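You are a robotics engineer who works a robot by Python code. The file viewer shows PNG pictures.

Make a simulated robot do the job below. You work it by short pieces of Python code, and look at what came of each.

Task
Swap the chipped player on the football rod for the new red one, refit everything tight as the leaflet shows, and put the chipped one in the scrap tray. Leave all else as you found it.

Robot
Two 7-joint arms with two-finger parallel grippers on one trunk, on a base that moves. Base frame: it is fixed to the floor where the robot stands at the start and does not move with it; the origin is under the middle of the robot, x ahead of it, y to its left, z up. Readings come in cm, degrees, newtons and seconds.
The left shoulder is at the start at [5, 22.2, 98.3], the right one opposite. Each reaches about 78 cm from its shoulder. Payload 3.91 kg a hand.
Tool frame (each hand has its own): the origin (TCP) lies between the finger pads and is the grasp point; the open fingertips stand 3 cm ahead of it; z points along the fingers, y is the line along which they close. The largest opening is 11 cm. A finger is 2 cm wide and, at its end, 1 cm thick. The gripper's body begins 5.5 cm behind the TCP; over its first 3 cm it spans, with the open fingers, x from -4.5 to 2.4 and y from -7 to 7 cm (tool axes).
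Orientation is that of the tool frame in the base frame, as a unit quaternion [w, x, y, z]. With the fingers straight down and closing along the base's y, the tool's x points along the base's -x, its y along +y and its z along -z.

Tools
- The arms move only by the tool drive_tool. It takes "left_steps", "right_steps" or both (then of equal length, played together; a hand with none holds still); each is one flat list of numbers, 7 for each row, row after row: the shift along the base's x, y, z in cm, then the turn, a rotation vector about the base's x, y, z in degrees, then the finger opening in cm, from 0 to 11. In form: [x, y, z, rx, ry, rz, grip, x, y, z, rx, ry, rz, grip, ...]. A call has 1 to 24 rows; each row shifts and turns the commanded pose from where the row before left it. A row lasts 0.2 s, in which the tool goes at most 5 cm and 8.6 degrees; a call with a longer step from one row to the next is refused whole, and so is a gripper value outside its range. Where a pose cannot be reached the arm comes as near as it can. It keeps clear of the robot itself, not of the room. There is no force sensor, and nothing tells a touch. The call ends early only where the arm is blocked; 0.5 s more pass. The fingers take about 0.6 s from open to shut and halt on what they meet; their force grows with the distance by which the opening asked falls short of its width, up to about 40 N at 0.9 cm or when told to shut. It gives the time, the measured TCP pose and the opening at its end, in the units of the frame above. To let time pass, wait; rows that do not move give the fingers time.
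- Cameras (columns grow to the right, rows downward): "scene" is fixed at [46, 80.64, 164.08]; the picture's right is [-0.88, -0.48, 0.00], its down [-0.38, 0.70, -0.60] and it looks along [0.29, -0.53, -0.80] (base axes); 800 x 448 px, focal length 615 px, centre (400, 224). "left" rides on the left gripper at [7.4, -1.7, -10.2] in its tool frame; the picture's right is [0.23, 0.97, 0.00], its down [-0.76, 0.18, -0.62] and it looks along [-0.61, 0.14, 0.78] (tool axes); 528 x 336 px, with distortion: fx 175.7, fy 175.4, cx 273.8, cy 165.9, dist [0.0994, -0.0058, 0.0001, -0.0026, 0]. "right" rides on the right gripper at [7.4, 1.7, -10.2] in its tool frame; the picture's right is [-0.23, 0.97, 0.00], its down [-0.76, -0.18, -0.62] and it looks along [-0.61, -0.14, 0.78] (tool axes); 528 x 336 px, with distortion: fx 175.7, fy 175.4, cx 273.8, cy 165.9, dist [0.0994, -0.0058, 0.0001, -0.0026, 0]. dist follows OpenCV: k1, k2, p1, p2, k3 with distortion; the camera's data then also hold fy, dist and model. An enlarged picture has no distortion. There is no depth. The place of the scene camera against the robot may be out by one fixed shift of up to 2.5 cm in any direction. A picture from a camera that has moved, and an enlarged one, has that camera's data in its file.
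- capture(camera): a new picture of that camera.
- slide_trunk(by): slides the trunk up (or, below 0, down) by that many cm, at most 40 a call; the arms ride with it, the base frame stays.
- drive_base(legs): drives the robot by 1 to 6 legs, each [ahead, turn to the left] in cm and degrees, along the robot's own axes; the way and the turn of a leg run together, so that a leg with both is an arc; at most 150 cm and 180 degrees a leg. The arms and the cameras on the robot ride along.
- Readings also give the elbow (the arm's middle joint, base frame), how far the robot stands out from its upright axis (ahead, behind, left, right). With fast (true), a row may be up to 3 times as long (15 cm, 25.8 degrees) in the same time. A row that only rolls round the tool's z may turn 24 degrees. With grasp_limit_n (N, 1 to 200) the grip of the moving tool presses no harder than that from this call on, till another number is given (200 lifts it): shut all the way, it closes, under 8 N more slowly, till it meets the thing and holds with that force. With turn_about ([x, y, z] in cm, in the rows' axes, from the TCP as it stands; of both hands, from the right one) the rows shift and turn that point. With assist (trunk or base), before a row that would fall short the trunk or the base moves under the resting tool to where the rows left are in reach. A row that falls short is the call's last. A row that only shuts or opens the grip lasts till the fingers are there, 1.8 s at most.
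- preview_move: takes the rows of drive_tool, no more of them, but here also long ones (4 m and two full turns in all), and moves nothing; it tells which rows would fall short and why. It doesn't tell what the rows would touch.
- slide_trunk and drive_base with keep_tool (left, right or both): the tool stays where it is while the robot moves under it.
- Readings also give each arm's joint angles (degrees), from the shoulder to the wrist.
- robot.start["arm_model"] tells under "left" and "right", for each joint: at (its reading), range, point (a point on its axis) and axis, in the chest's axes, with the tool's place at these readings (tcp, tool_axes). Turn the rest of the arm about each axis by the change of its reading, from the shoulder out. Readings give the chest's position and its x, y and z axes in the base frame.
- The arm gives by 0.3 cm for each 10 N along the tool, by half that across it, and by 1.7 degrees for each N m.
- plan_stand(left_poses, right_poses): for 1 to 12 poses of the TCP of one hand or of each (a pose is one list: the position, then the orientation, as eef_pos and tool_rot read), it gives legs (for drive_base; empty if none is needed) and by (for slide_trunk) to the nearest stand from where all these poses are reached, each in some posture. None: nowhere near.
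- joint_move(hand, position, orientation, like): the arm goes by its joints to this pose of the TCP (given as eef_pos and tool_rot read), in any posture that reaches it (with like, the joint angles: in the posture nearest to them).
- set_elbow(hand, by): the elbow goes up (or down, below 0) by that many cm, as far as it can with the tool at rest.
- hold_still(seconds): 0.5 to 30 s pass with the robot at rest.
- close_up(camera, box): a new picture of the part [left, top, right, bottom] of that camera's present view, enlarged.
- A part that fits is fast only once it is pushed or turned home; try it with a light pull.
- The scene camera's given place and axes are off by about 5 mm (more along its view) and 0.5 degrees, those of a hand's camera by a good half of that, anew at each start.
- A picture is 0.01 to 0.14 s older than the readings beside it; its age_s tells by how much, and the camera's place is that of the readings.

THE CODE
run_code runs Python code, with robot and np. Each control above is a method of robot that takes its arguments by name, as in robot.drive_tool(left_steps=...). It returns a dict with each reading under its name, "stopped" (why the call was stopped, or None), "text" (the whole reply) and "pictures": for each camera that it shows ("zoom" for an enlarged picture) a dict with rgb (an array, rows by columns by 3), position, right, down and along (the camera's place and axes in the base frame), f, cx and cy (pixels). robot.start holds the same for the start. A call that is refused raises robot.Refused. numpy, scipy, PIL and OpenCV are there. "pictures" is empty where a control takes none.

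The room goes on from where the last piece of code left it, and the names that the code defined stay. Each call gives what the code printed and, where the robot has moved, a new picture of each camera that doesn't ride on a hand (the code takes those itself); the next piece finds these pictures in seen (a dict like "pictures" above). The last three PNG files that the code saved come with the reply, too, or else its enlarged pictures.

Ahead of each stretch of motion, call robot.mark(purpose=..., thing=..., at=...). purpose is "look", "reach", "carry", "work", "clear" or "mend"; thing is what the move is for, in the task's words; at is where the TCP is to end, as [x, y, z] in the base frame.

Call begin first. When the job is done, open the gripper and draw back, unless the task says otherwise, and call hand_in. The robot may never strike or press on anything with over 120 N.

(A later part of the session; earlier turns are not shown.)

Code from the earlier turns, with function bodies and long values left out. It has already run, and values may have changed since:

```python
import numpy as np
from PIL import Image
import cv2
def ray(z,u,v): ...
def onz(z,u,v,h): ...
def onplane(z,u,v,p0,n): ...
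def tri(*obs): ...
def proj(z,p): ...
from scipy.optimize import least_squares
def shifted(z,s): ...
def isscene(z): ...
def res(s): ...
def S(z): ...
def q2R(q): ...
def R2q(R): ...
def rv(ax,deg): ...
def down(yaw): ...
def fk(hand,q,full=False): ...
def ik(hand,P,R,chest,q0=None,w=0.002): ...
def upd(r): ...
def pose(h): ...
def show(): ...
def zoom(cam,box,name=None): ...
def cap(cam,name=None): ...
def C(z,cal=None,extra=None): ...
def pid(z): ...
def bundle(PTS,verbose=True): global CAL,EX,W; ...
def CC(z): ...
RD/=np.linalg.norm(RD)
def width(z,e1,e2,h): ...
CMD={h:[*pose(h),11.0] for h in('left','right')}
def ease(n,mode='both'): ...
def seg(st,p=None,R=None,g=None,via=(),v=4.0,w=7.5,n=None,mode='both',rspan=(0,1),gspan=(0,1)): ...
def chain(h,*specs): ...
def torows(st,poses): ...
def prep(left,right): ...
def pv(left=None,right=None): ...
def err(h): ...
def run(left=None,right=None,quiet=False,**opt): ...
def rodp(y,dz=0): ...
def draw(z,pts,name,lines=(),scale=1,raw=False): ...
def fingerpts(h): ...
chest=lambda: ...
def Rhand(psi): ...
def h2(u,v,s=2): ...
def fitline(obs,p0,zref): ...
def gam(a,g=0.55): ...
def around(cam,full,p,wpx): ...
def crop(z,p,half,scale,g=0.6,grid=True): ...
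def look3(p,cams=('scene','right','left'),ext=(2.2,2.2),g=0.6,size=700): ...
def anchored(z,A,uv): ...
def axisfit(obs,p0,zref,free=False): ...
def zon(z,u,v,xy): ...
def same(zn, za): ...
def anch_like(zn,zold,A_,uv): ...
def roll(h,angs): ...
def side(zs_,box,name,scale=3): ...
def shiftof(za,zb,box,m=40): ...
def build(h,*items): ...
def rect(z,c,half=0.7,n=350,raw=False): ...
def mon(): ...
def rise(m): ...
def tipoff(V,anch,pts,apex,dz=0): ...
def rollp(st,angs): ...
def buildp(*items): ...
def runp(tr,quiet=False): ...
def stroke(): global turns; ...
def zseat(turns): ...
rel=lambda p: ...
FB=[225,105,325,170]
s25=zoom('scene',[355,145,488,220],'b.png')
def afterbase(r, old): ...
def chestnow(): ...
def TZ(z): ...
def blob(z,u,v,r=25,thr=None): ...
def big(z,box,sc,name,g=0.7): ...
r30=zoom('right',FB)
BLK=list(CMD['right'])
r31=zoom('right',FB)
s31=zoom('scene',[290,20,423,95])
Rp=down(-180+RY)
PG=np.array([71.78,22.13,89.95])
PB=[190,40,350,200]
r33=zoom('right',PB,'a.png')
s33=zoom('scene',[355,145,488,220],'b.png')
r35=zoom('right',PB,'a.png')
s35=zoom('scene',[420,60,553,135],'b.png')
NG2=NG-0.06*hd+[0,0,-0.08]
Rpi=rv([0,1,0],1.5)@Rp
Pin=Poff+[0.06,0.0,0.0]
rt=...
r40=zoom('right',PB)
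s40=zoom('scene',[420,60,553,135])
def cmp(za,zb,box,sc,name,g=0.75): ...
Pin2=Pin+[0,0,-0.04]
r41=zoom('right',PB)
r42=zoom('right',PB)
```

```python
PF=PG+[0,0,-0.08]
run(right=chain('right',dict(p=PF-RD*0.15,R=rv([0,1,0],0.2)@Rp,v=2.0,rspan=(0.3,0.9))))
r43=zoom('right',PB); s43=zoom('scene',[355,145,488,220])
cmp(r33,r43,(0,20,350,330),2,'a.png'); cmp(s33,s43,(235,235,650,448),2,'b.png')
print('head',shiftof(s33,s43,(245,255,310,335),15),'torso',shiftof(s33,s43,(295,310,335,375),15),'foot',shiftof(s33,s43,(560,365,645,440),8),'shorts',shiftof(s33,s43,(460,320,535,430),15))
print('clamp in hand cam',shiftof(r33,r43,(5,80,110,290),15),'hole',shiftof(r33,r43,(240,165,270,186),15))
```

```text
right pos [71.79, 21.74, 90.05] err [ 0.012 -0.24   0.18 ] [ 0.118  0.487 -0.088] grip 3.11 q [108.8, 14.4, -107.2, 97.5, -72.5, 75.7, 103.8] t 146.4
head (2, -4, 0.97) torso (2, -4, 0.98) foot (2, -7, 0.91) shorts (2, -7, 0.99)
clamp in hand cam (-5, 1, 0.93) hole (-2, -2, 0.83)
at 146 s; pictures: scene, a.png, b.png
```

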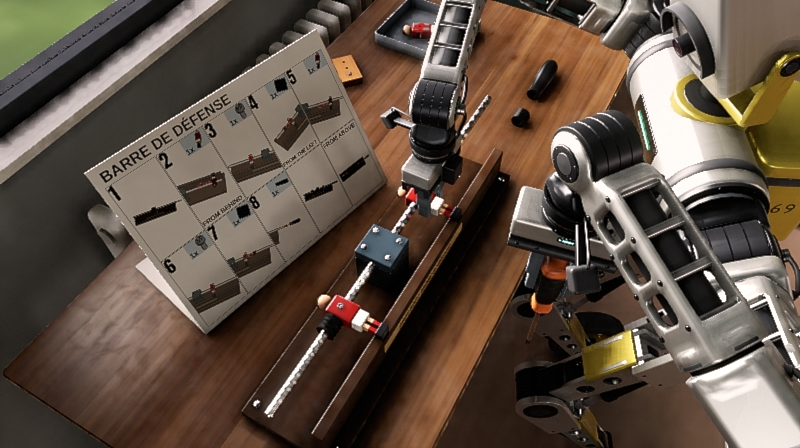

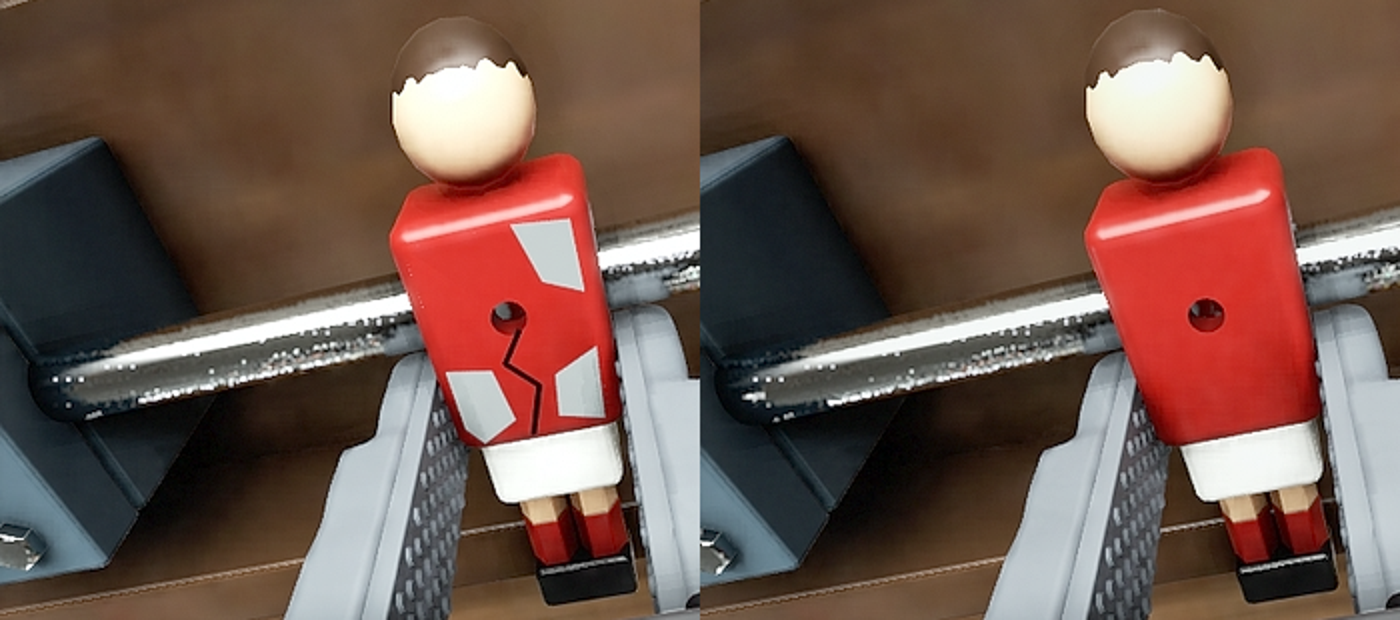

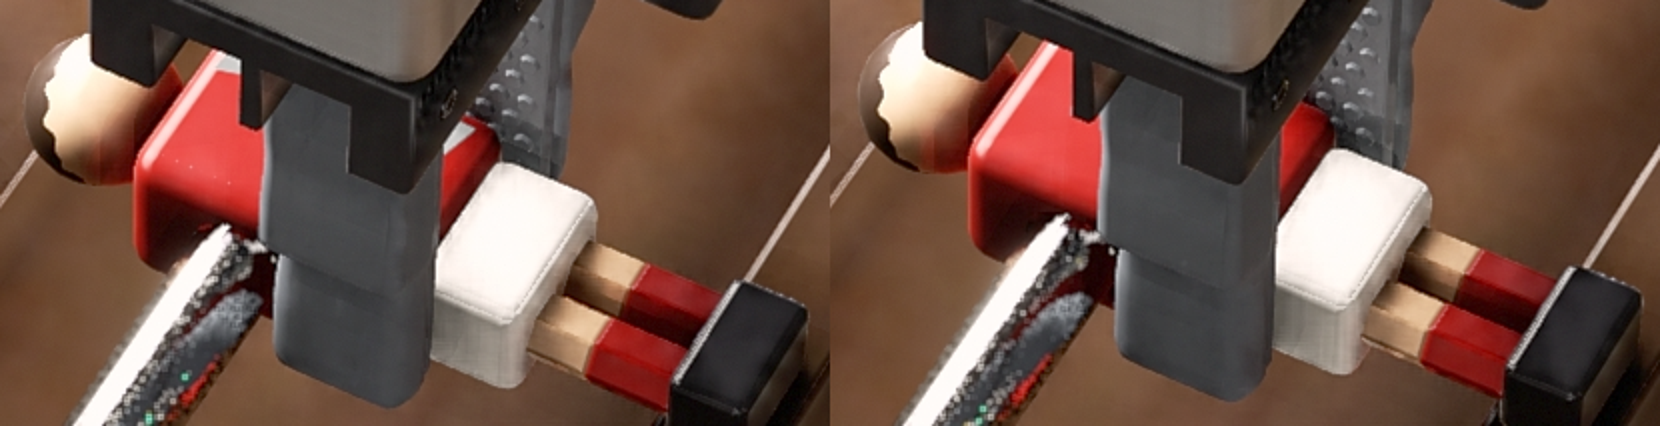

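```python
run(right=chain('right',dict(p=CMD['right'][0]+[0,0.12,-0.08],R=rv([0,1,0],-0.3)@Rp,n=2,mode='lin')))
r44=zoom('right',PB); s44=zoom('scene',[355,145,488,220])
def subshift(za,zb,box,m=8,k=4):
    f=lambda z:cv2.resize(z['rgb'],None,fx=k,fy=k,interpolation=cv2.INTER_CUBIC)
    a_=f(za)[box[1]*k:box[3]*k,box[0]*k:box[2]*k]; b_=f(zb)[(box[1]-m)*k:(box[3]+m)*k,(box[0]-m)*k:(box[2]+m)*k]
    r=cv2.matchTemplate(b_,a_,cv2.TM_CCOEFF_NORMED); _,mx,_,l=cv2.minMaxLoc(r); return l[0]/k-m,l[1]/k-m,round(mx,2)
def cmpall(s): print('head',subshift(s33,s,(245,285,300,335)),'torso',subshift(s33,s,(295,310,335,375)),'foot',subshift(s33,s,(560,365,645,435)),'shorts',subshift(s33,s,(460,320,535,430)))
cmpall(s44); print('clamp',subshift(r33,r44,(10,80,110,290)),'head',subshift(r33,r44,(185,20,280,115)))
cmp(r33,r44,(200,130,310,230),6,'a.png')
```

```text
right pos [71.81, 21.89, 89.9] err [ 0.032 -0.21   0.11 ] [ 0.46   0.527 -0.086] grip 3.11 q [108.9, 14.3, -107.3, 97.8, -73.0, 75.3, 104.2] t 147.0
head (0.25, -2.25, 0.99) torso (0.25, -1.5, 0.98) foot (0.25, -3.25, 0.94) shorts (0.25, -3.25, 0.99)
clamp (-0.5, -0.25, 0.96) head (-2.75, -3.0, 0.99)
at 147 s; pictures: scene, a.png
```

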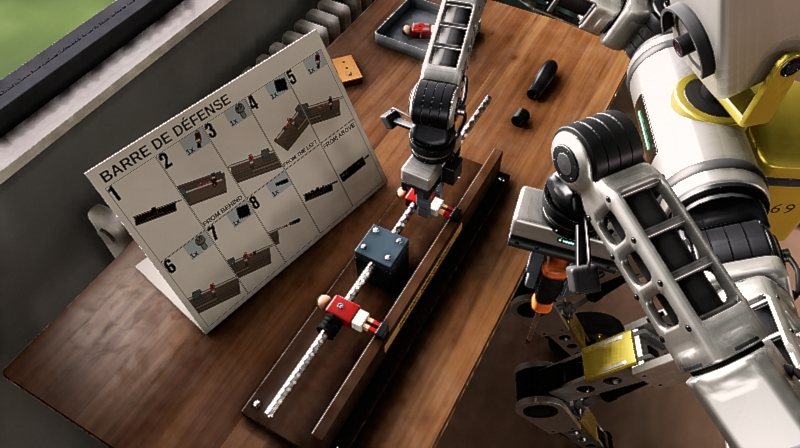

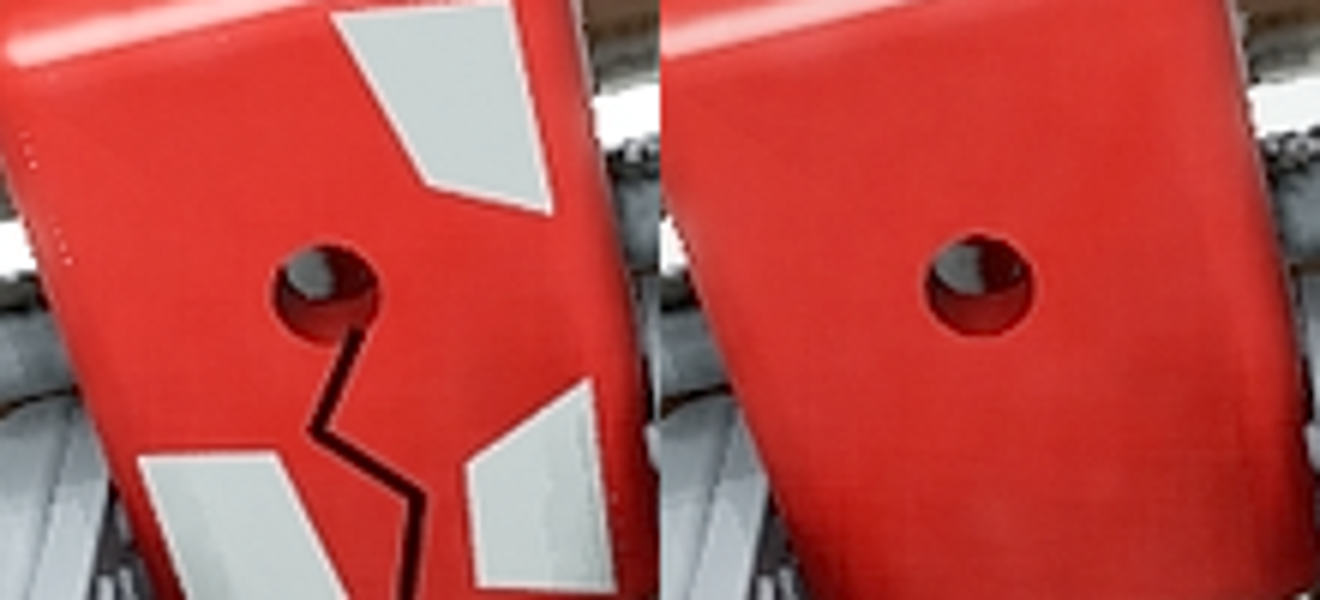

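```python
robot.mark(purpose='clear',thing='new red player (on the rod)',at=(PF+[0,0,5]).tolist())
CMD['right'][2]=2.8
run(right=chain('right',dict(g=3.6,n=2,mode='lin'),dict(g=4.8,n=1)))
r45=zoom('right',PB); s45=zoom('scene',[355,145,488,220]); cmpall(s45)
cmp(r33,r45,(200,130,310,230),6,'a.png')
```

```text
right pos [71.92, 21.83, 89.92] err [ 0.142 -0.27   0.13 ] [ 0.571 -0.047 -0.086] grip 4.78 q [109.0, 14.4, -107.4, 97.9, -73.5, 75.2, 104.3] t 148.1
head (-0.75, -0.25, 0.99) torso (-0.5, 0.0, 0.99) foot (-0.75, -1.0, 0.95) shorts (-0.75, -1.0, 0.99)
at 148 s; pictures: scene, a.png
```

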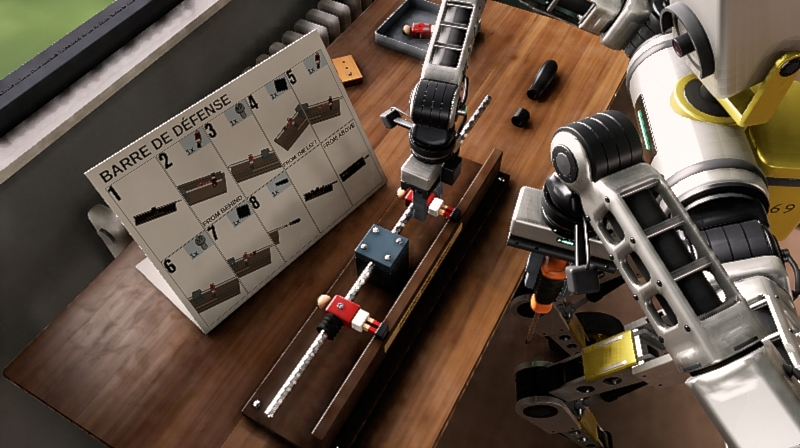

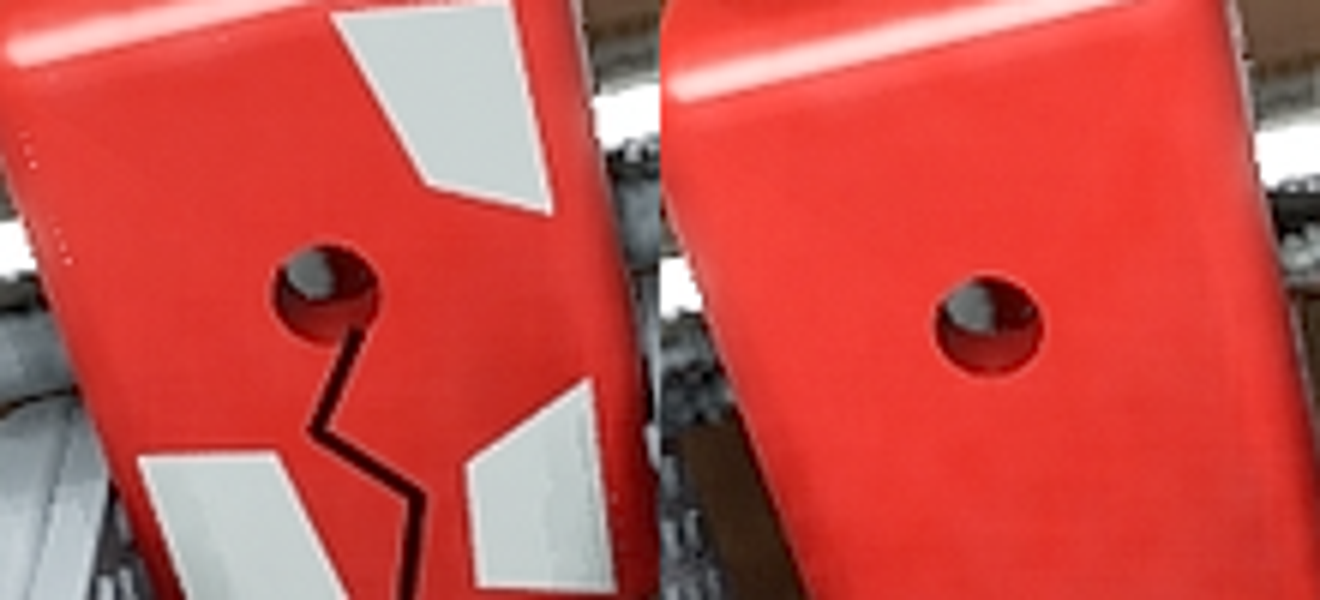

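```python
robot.mark(purpose='reach',thing='screw (in the block)',at=BLK[0].tolist())
c0=CMD['right'][0].copy()
rt=chain('right',dict(p=c0+[0,0,3.5],n=2,mode='in'),dict(p=BLK[0]+[0,0,1.6],R=BLK[1],g=2.2,via=[[71.6,17,100],[74,-12,99],[104,-7,96]],v=4.5,mode='out',gspan=(0.3,0.8)))
for p in rt: print(p[0], p[0]+p[1]@[7.4,1.7,-10.2])
run(right=rt)
r46=zoom('right',FB); s46=zoom('scene',[290,20,423,95]); s46b=zoom('scene',[355,145,488,220])
cmp(r31,r46,(130,60,380,260),3,'a.png'); cmp(s31,s46,(290,240,430,370),5,'b.png'); cmp(s25,s46b,(290,230,520,420),3,'c.png')
```

```text
[71.778 22.1   91.54 ] [ 79.107  20.323 101.779]
[71.778 22.1   93.29 ] [ 79.107  20.323 103.529]
[72.008 18.415 95.712] [ 79.508  17.601 105.948]
[72.862 14.208 96.928] [ 80.407  14.371 107.162]
[74.313 10.035 97.577] [ 81.777  11.173 107.808]
[76.365  6.078 97.841] [ 83.623   8.172 108.069]
[79.011  2.482 97.786] [ 85.942   5.499 108.011]
[82.206 -0.616 97.44 ] [ 88.694   3.273 107.661]
[85.856 -3.111 96.812] [ 91.791   1.586 107.03 ]
[89.823 -4.946 95.902] [ 95.107   0.481 106.116]
[93.956 -6.114 94.678] [ 98.499  -0.048 104.889]
[98.081 -6.644 93.056] [101.808  -0.039 103.264]
[101.927  -6.572  90.802] [104.774   0.462 101.006]
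[104.203  -6.155  88.191] [106.323   1.135  98.392]
[104.62  -5.94  86.65] [106.397   1.442  96.85 ]
right pos [104.68, -6.43, 86.52] err [ 0.06 -0.49 -0.13] [0.003 0.486 0.114] grip 2.17 q [93.1, 37.6, -101.6, 40.0, -80.9, 86.2, -62.9] t 151.6
at 152 s; pictures: scene, a.png, b.png, c.png
```

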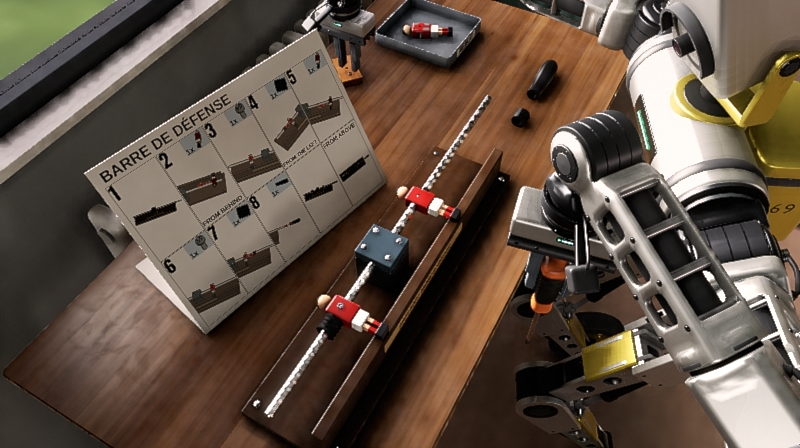

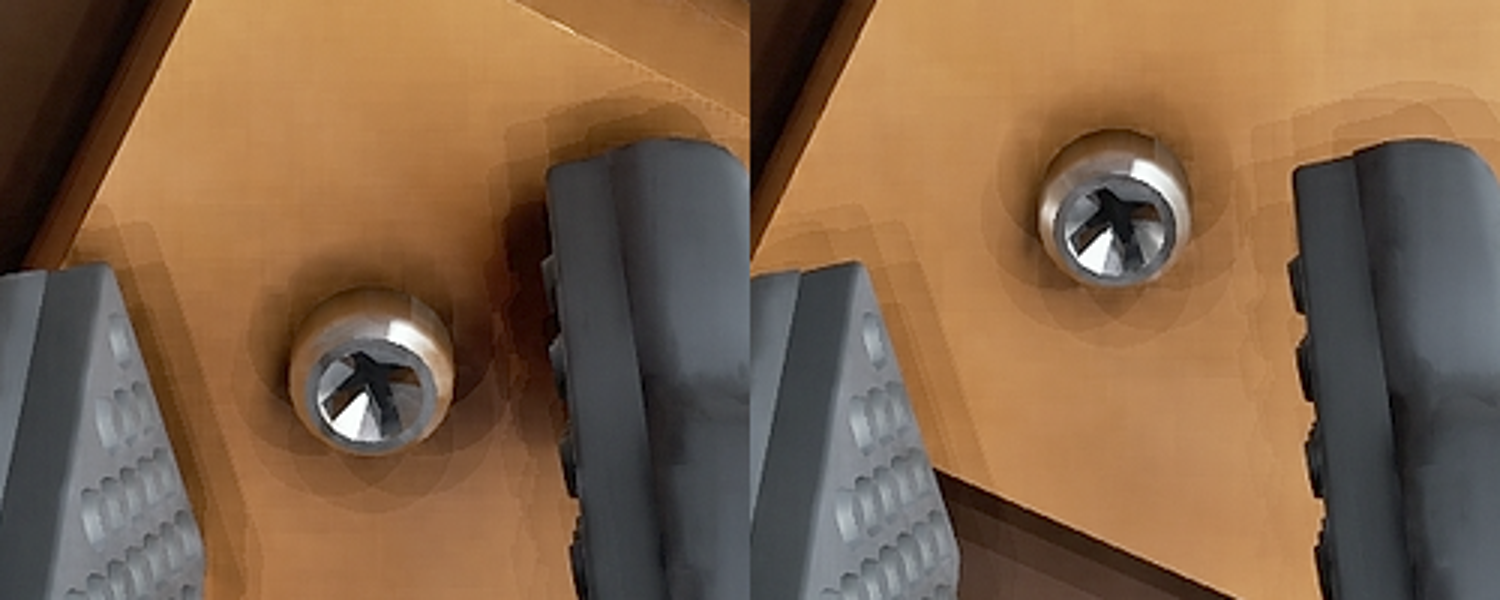

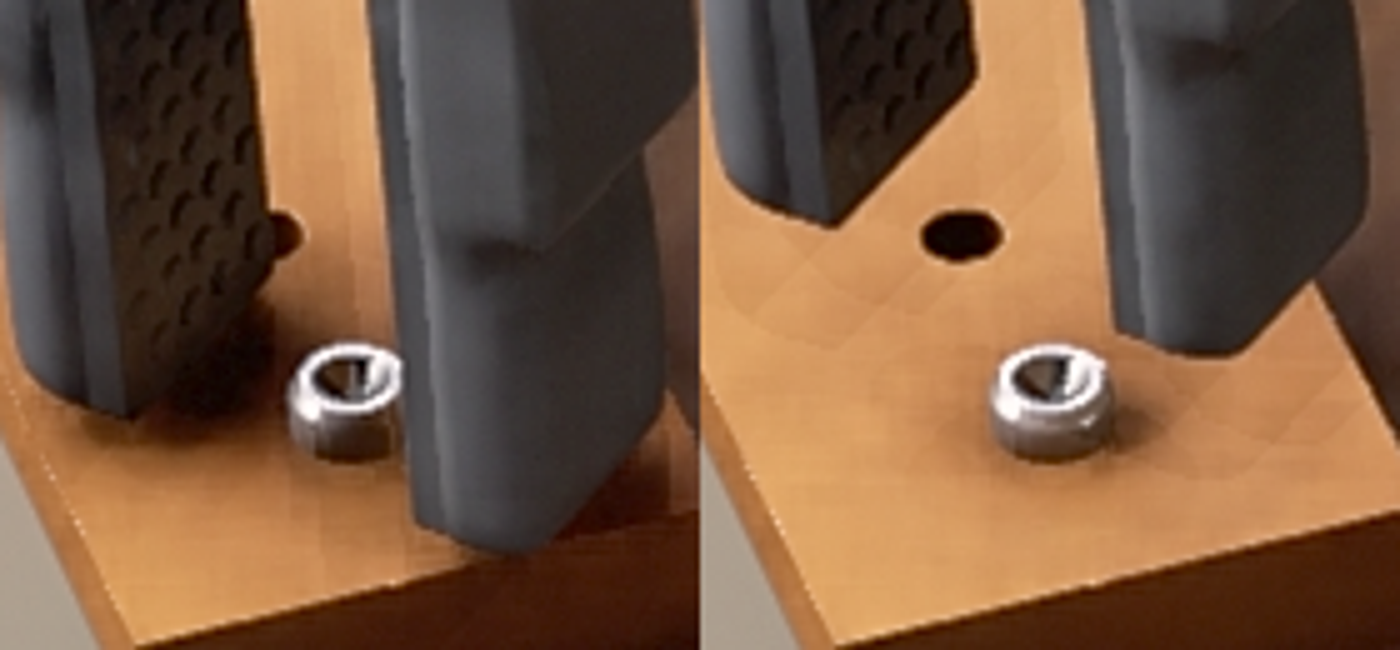

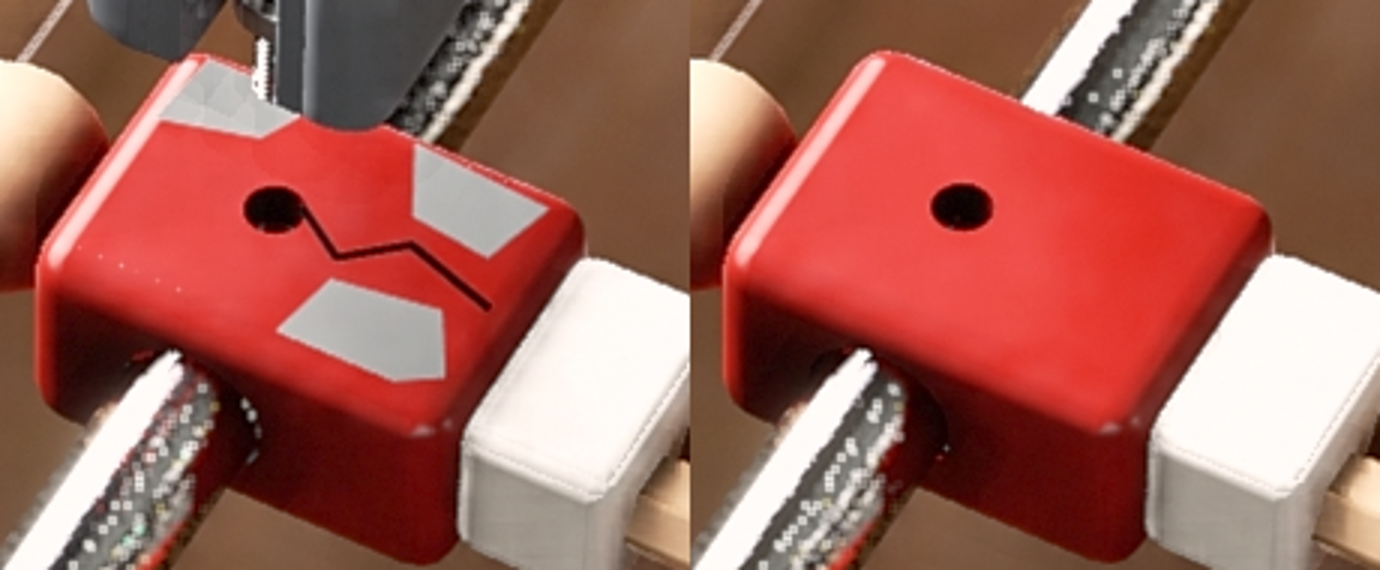

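```python
def relmove(dz0):
    def f(x):
        a_=onz(TZ(r31),253.3,192.7,2.83); b_=onz(TZ(r46),251.7,136.7,2.83+x[2])
        P=np.array([105.7,-5.3,82.1]); zc=CC(s31)
        return [ (a_[0]-b_[0])-x[1], (a_[1]-b_[1])-x[0], *((proj(zc,P+x)-proj(zc,P)-np.array([5,-189])/5)/27.5)]
    s=least_squares(f,[0,0,dz0]); return s.x,s.fun
x,f_=relmove(1.6); print(x,f_, onz(TZ(r31),253.3,192.7,2.83))
```

```text
[-0.022 -0.239  1.507] [ 0.004  0.003 -0.004  0.003] [0.002 0.047 2.83 ]
at 152 s; pictures: none, as the robot has not moved
```

```python
run(right=chain('right',dict(p=CMD['right'][0]+[0.05,0.24,-1.63],g=1.8,n=4)))
r47=zoom('right',FB); s47=zoom('scene',[290,20,423,95])
cmp(r31,r47,(130,60,380,260),3,'a.png'); cmp(s31,s47,(290,240,430,370),5,'b.png')
```

```text
right pos [104.76, -5.86, 85.18] err [ 0.09 -0.16  0.16] [-0.079  0.406  0.114] grip 1.82 q [91.5, 36.7, -101.5, 38.9, -80.9, 84.6, -63.0] t 153.1
at 153 s; pictures: scene, a.png, b.png
```

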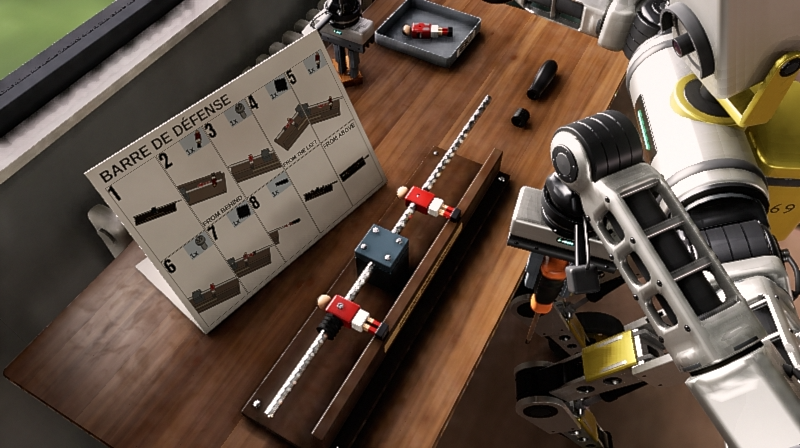

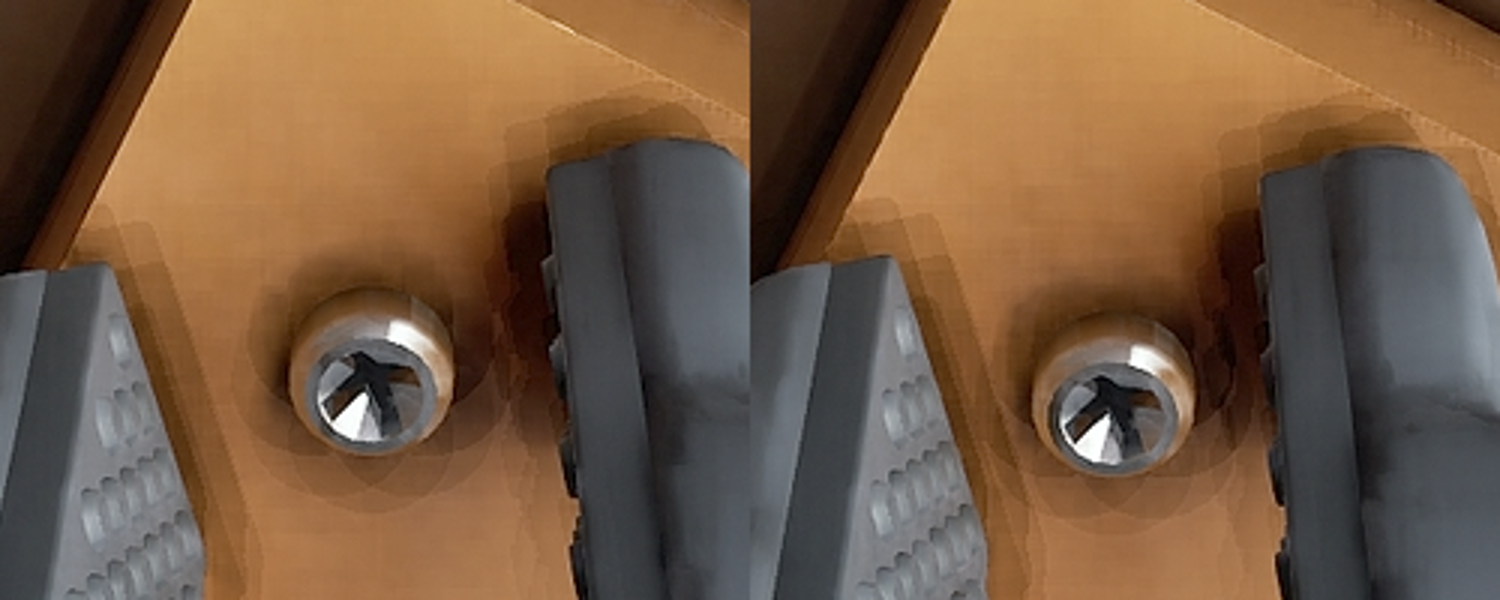

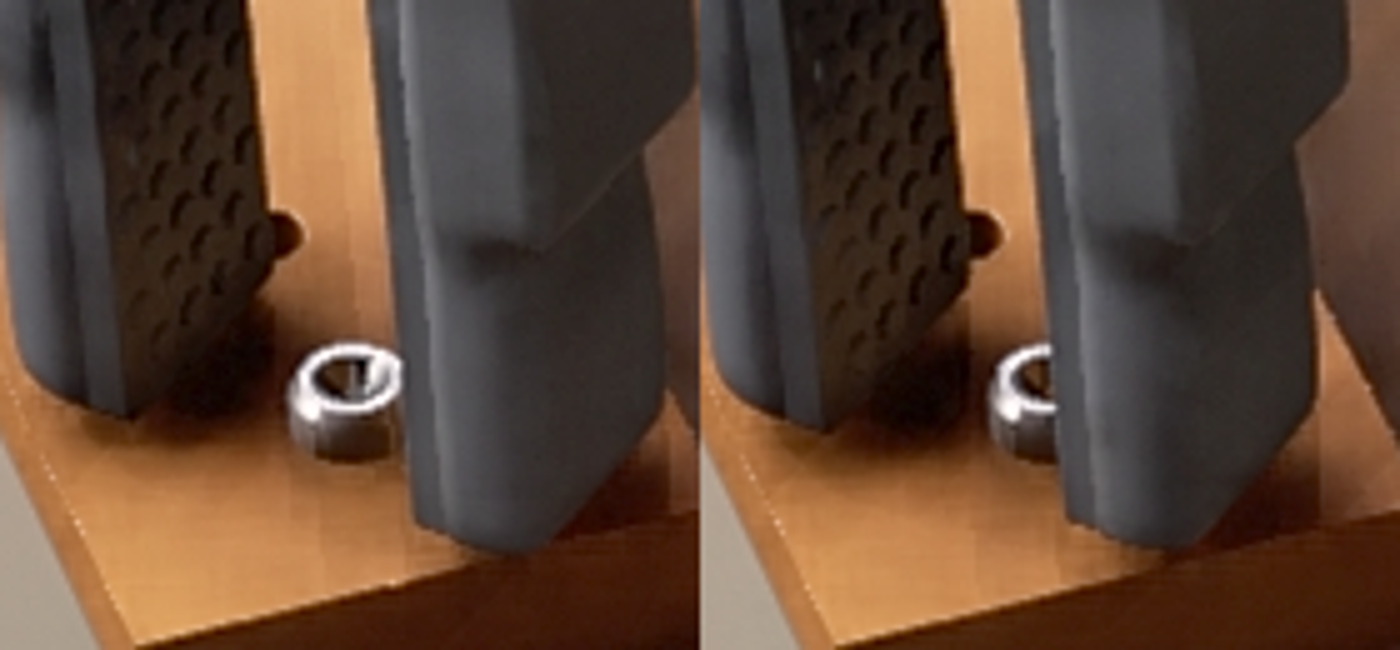

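```python
def relmove2(uvR,dS):
    def f(x):
        a_=onz(TZ(r31),253.3,192.7,2.83); b_=onz(TZ(r46),*uvR,2.83+x[2])
        P=np.array([105.7,-5.3,82.1]); zc=CC(s31)
        return [ (a_[0]-b_[0])-x[1], (a_[1]-b_[1])-x[0], *((proj(zc,P+x)-proj(zc,P)-np.array(dS)/5)/27.5)]
    s=least_squares(f,[0,0,0]); return s.x,s.fun
print(relmove2((130+362/3,60+419/3),(-27,6)))
print('gripped screw',onz(TZ(r30),190+310/5,90+567/5,2.45))
# absolute: screw top and finger corners from scene + right
top=tri((CC(s47),290+351/5,240+377/5),(CC(r47),130+362/3,60+419/3))
fc=tri((CC(s47),290+122/5,240+432/5),(CC(r47),130+512/3,60+178/3))
fc2=tri((CC(s47),290+367/5,240+520/5),(CC(r47),130+142/3,60+257/3))
print(top,fc,fc2)
```

```text
(array([0.091, 0.175, 0.059]), array([-0.021, -0.01 ,  0.019, -0.019]))
gripped screw [0.034 0.035 2.45 ]
(array([104.833,  -6.285,  82.184]), [0.04, 0.04]) (array([105.962,  -5.036,  82.158]), [0.06, 0.06]) (array([103.929,  -5.034,  82.162]), [0.05, 0.05])
at 153 s; pictures: none, as the robot has not moved
```

```python
run(right=chain('right',dict(p=CMD['right'][0]+[-0.03,-0.12,-0.26],g=1.4,n=2,mode='lin')))
r48=zoom('right',FB); s48=zoom('scene',[290,20,423,95])
cmp(r47,r48,(130,60,380,260),3,'a.png'); cmp(s47,s48,(290,240,430,370),5,'b.png')
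```

```text
right pos [104.8, -6.07, 84.88] err [ 0.16 -0.25  0.12] [-0.079  0.406  0.114] grip 1.44 q [91.3, 37.0, -101.5, 39.3, -80.9, 84.4, -62.9] t 153.9
at 154 s; pictures: scene, a.png, b.png
```

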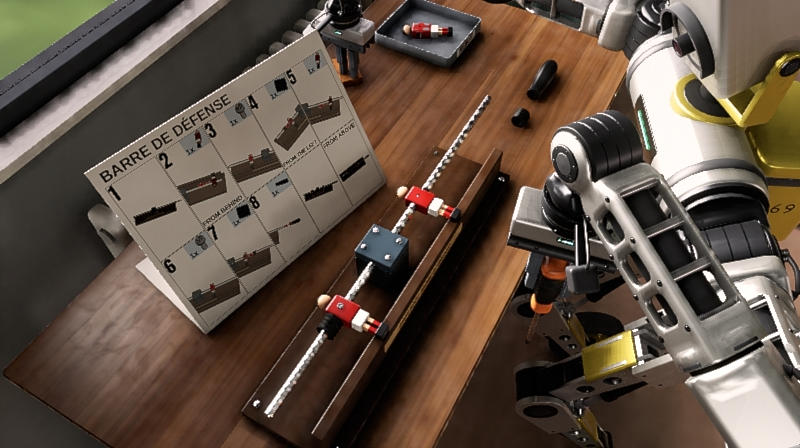

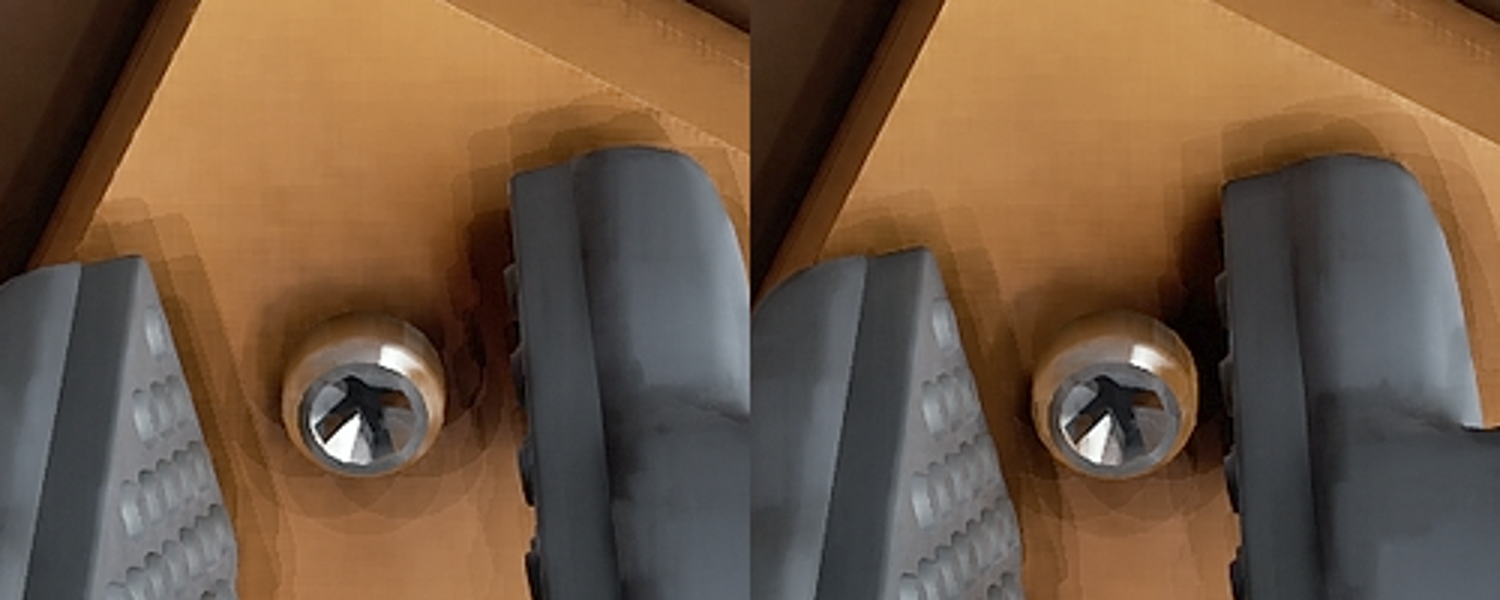

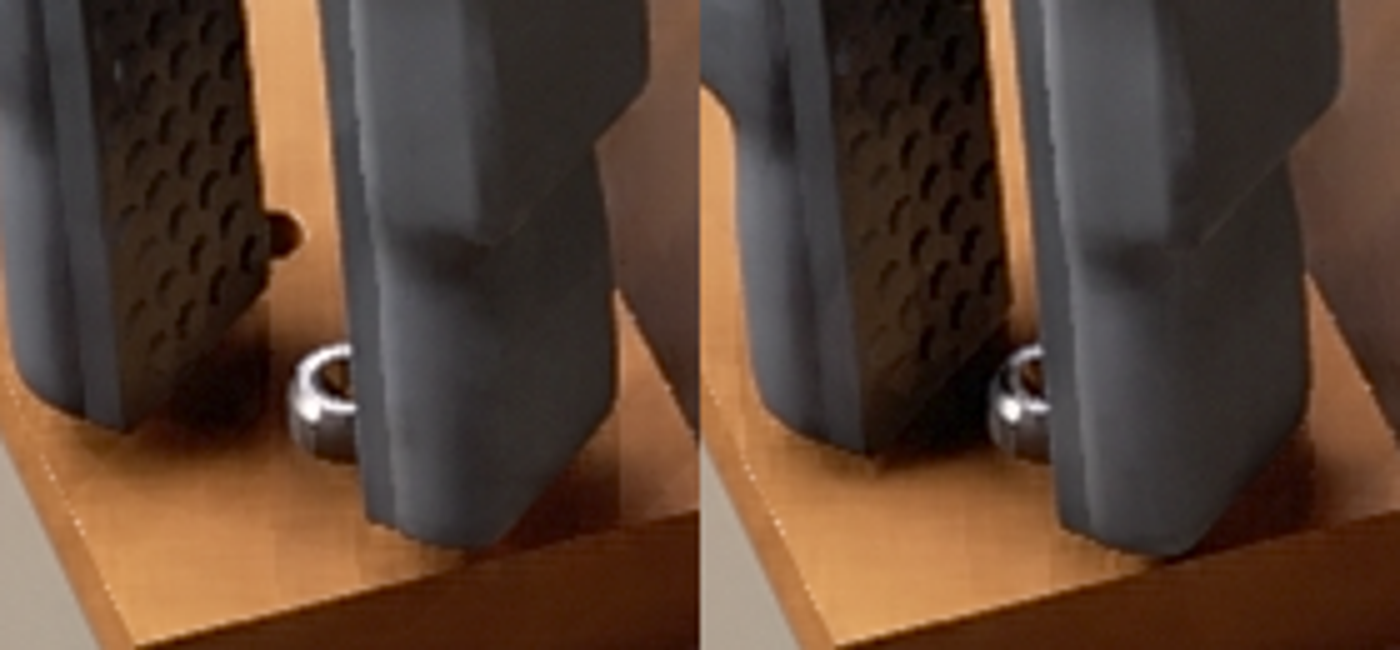

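```python
print(tri((CC(s48),290+351/5,240+377/5),(CC(r48),130+364/3,60+420/3)),tri((CC(s48),290+165/5,240+456/5),(CC(r48),130+474/3,60+185/3)),tri((CC(s48),290+361/5,240+527/5),(CC(r48),130+177/3,60+249/3)))
run(right=chain('right',dict(p=CMD['right'][0]+[0,0,-0.05],n=1),dict(g=0,n=1)),grasp_limit_n=16)
r49=zoom('right',FB)
BLK2=list(CMD['right'])
robot.mark(purpose='carry',thing='screw (to the new player)',at=[73.9,21.95,92.2])
run(right=chain('right',dict(p=BLK2[0]+[0,0,1.8],v=0.6)))
r50=zoom('right',FB); s50=zoom('scene',[290,20,423,95])
cmp(r49,r50,(190,90,330,240),5,'a.png'); cmp(s48,s50,(290,220,430,370),5,'b.png')
```

```text
(array([104.783,  -6.251,  82.254]), [0.07, 0.07]) (array([105.658,  -5.136,  82.007]), [0.08, 0.08]) (array([104.034,  -5.138,  82.003]), [0.08, 0.08])
right pos [104.8, -6.08, 84.87] err [ 0.16 -0.26  0.16] [-0.079  0.406  0.114] grip 0.78 q [91.2, 37.0, -101.5, 39.3, -80.9, 84.4, -62.9] t 154.5
right pos [104.78, -6.07, 86.55] err [ 0.14 -0.25  0.04] [-0.079  0.406  0.114] grip 0.78 q [93.0, 37.2, -101.3, 39.6, -81.1, 86.2, -62.8] t 155.7
at 156 s; pictures: scene, a.png, b.png
```

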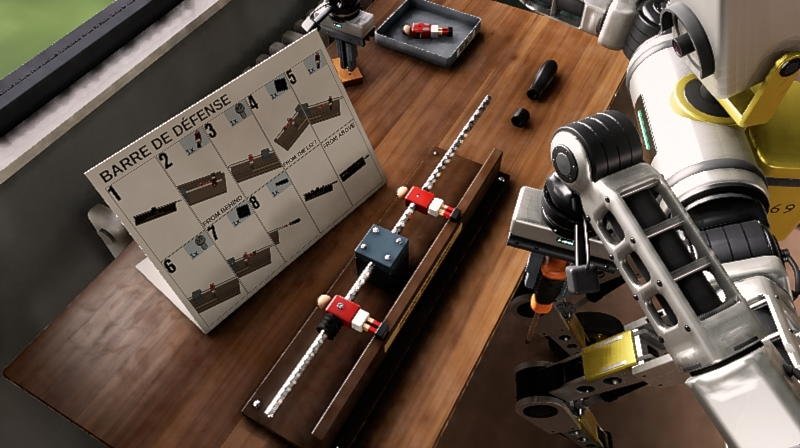

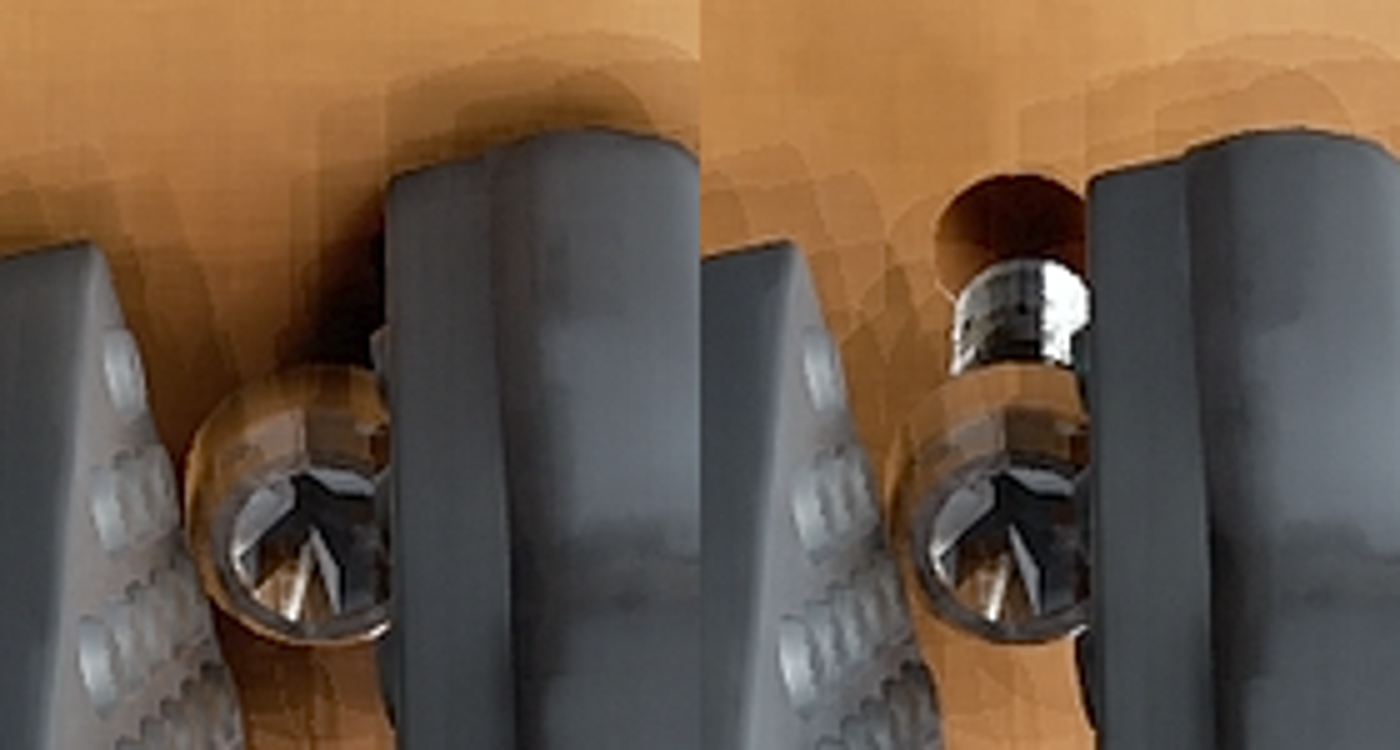

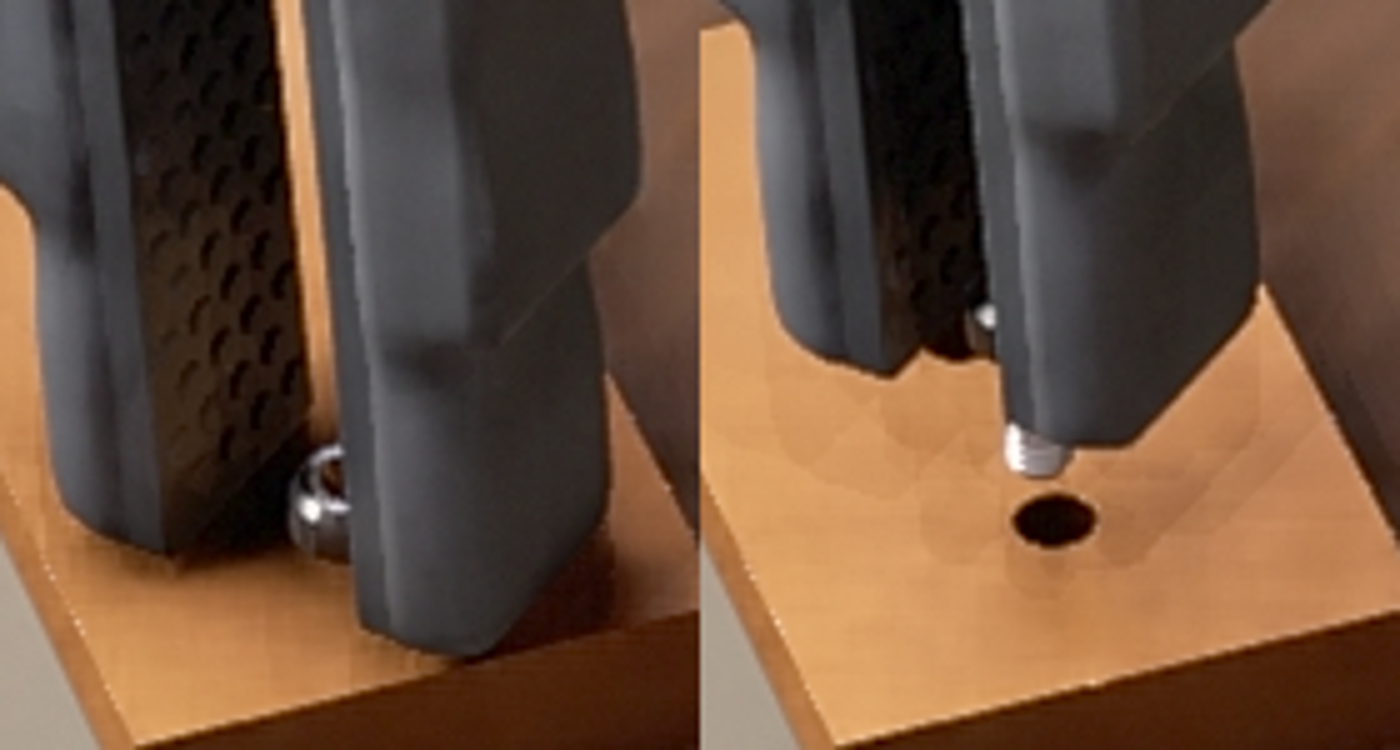

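```python
SH1=np.array([73.80,22.18,93.3])
rt=chain('right',dict(p=SH1+[0,0,1.2],via=[[103,-7,96],[75,-12,98],[73.8,14,98]],v=4.2),dict(p=SH1,n=2,mode='lin'))
for p in rt: print(p[0], p[0]+p[1]@[7.4,1.7,-10.2])
run(right=rt)
r51=zoom('right',FB); s51=zoom('scene',[355,145,488,220])
cmp(r50,r51,(190,90,330,240),5,'a.png'); cmp(s46b,s51,(320,220,450,340),5,'b.png')
```

```text
[104.191  -6.019  87.852] [105.969   1.363  98.052]
[102.231  -6.45   90.208] [104.008   0.932 100.408]
[98.9   -6.699 92.311] [100.678   0.683 102.511]
[95.256 -6.487 93.825] [ 97.033   0.894 104.025]
[91.543 -5.748 94.961] [ 93.32    1.633 105.161]
[87.915 -4.428 95.81 ] [ 89.693   2.954 106.01 ]
[84.521 -2.496 96.414] [ 86.298   4.885 106.614]
[81.503  0.026 96.794] [ 83.28    7.407 106.994]
[78.971  3.055 96.966] [ 80.748  10.437 107.166]
[76.977  6.468 96.947] [ 78.754  13.85  107.147]
[75.513 10.135 96.747] [ 77.29   17.517 106.947]
[74.534 13.947 96.358] [ 76.312  21.329 106.558]
[73.985 17.814 95.738] [ 75.763  25.196 105.938]
[73.815 20.832 94.989] [ 75.592  28.214 105.189]
[73.8  22.18 94.5 ] [ 75.577  29.562 104.7  ]
[73.8  22.18 93.9 ] [ 75.577  29.562 104.1  ]
[73.8  22.18 93.3 ] [ 75.577  29.562 103.5  ]
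right pos [73.95, 21.89, 93.37] err [ 0.15 -0.29  0.07] [-0.079  0.406  0.114] grip 0.78 q [107.3, 16.0, -100.0, 92.7, -73.2, 84.4, 9.7] t 159.6
at 160 s; pictures: scene, a.png, b.png
```

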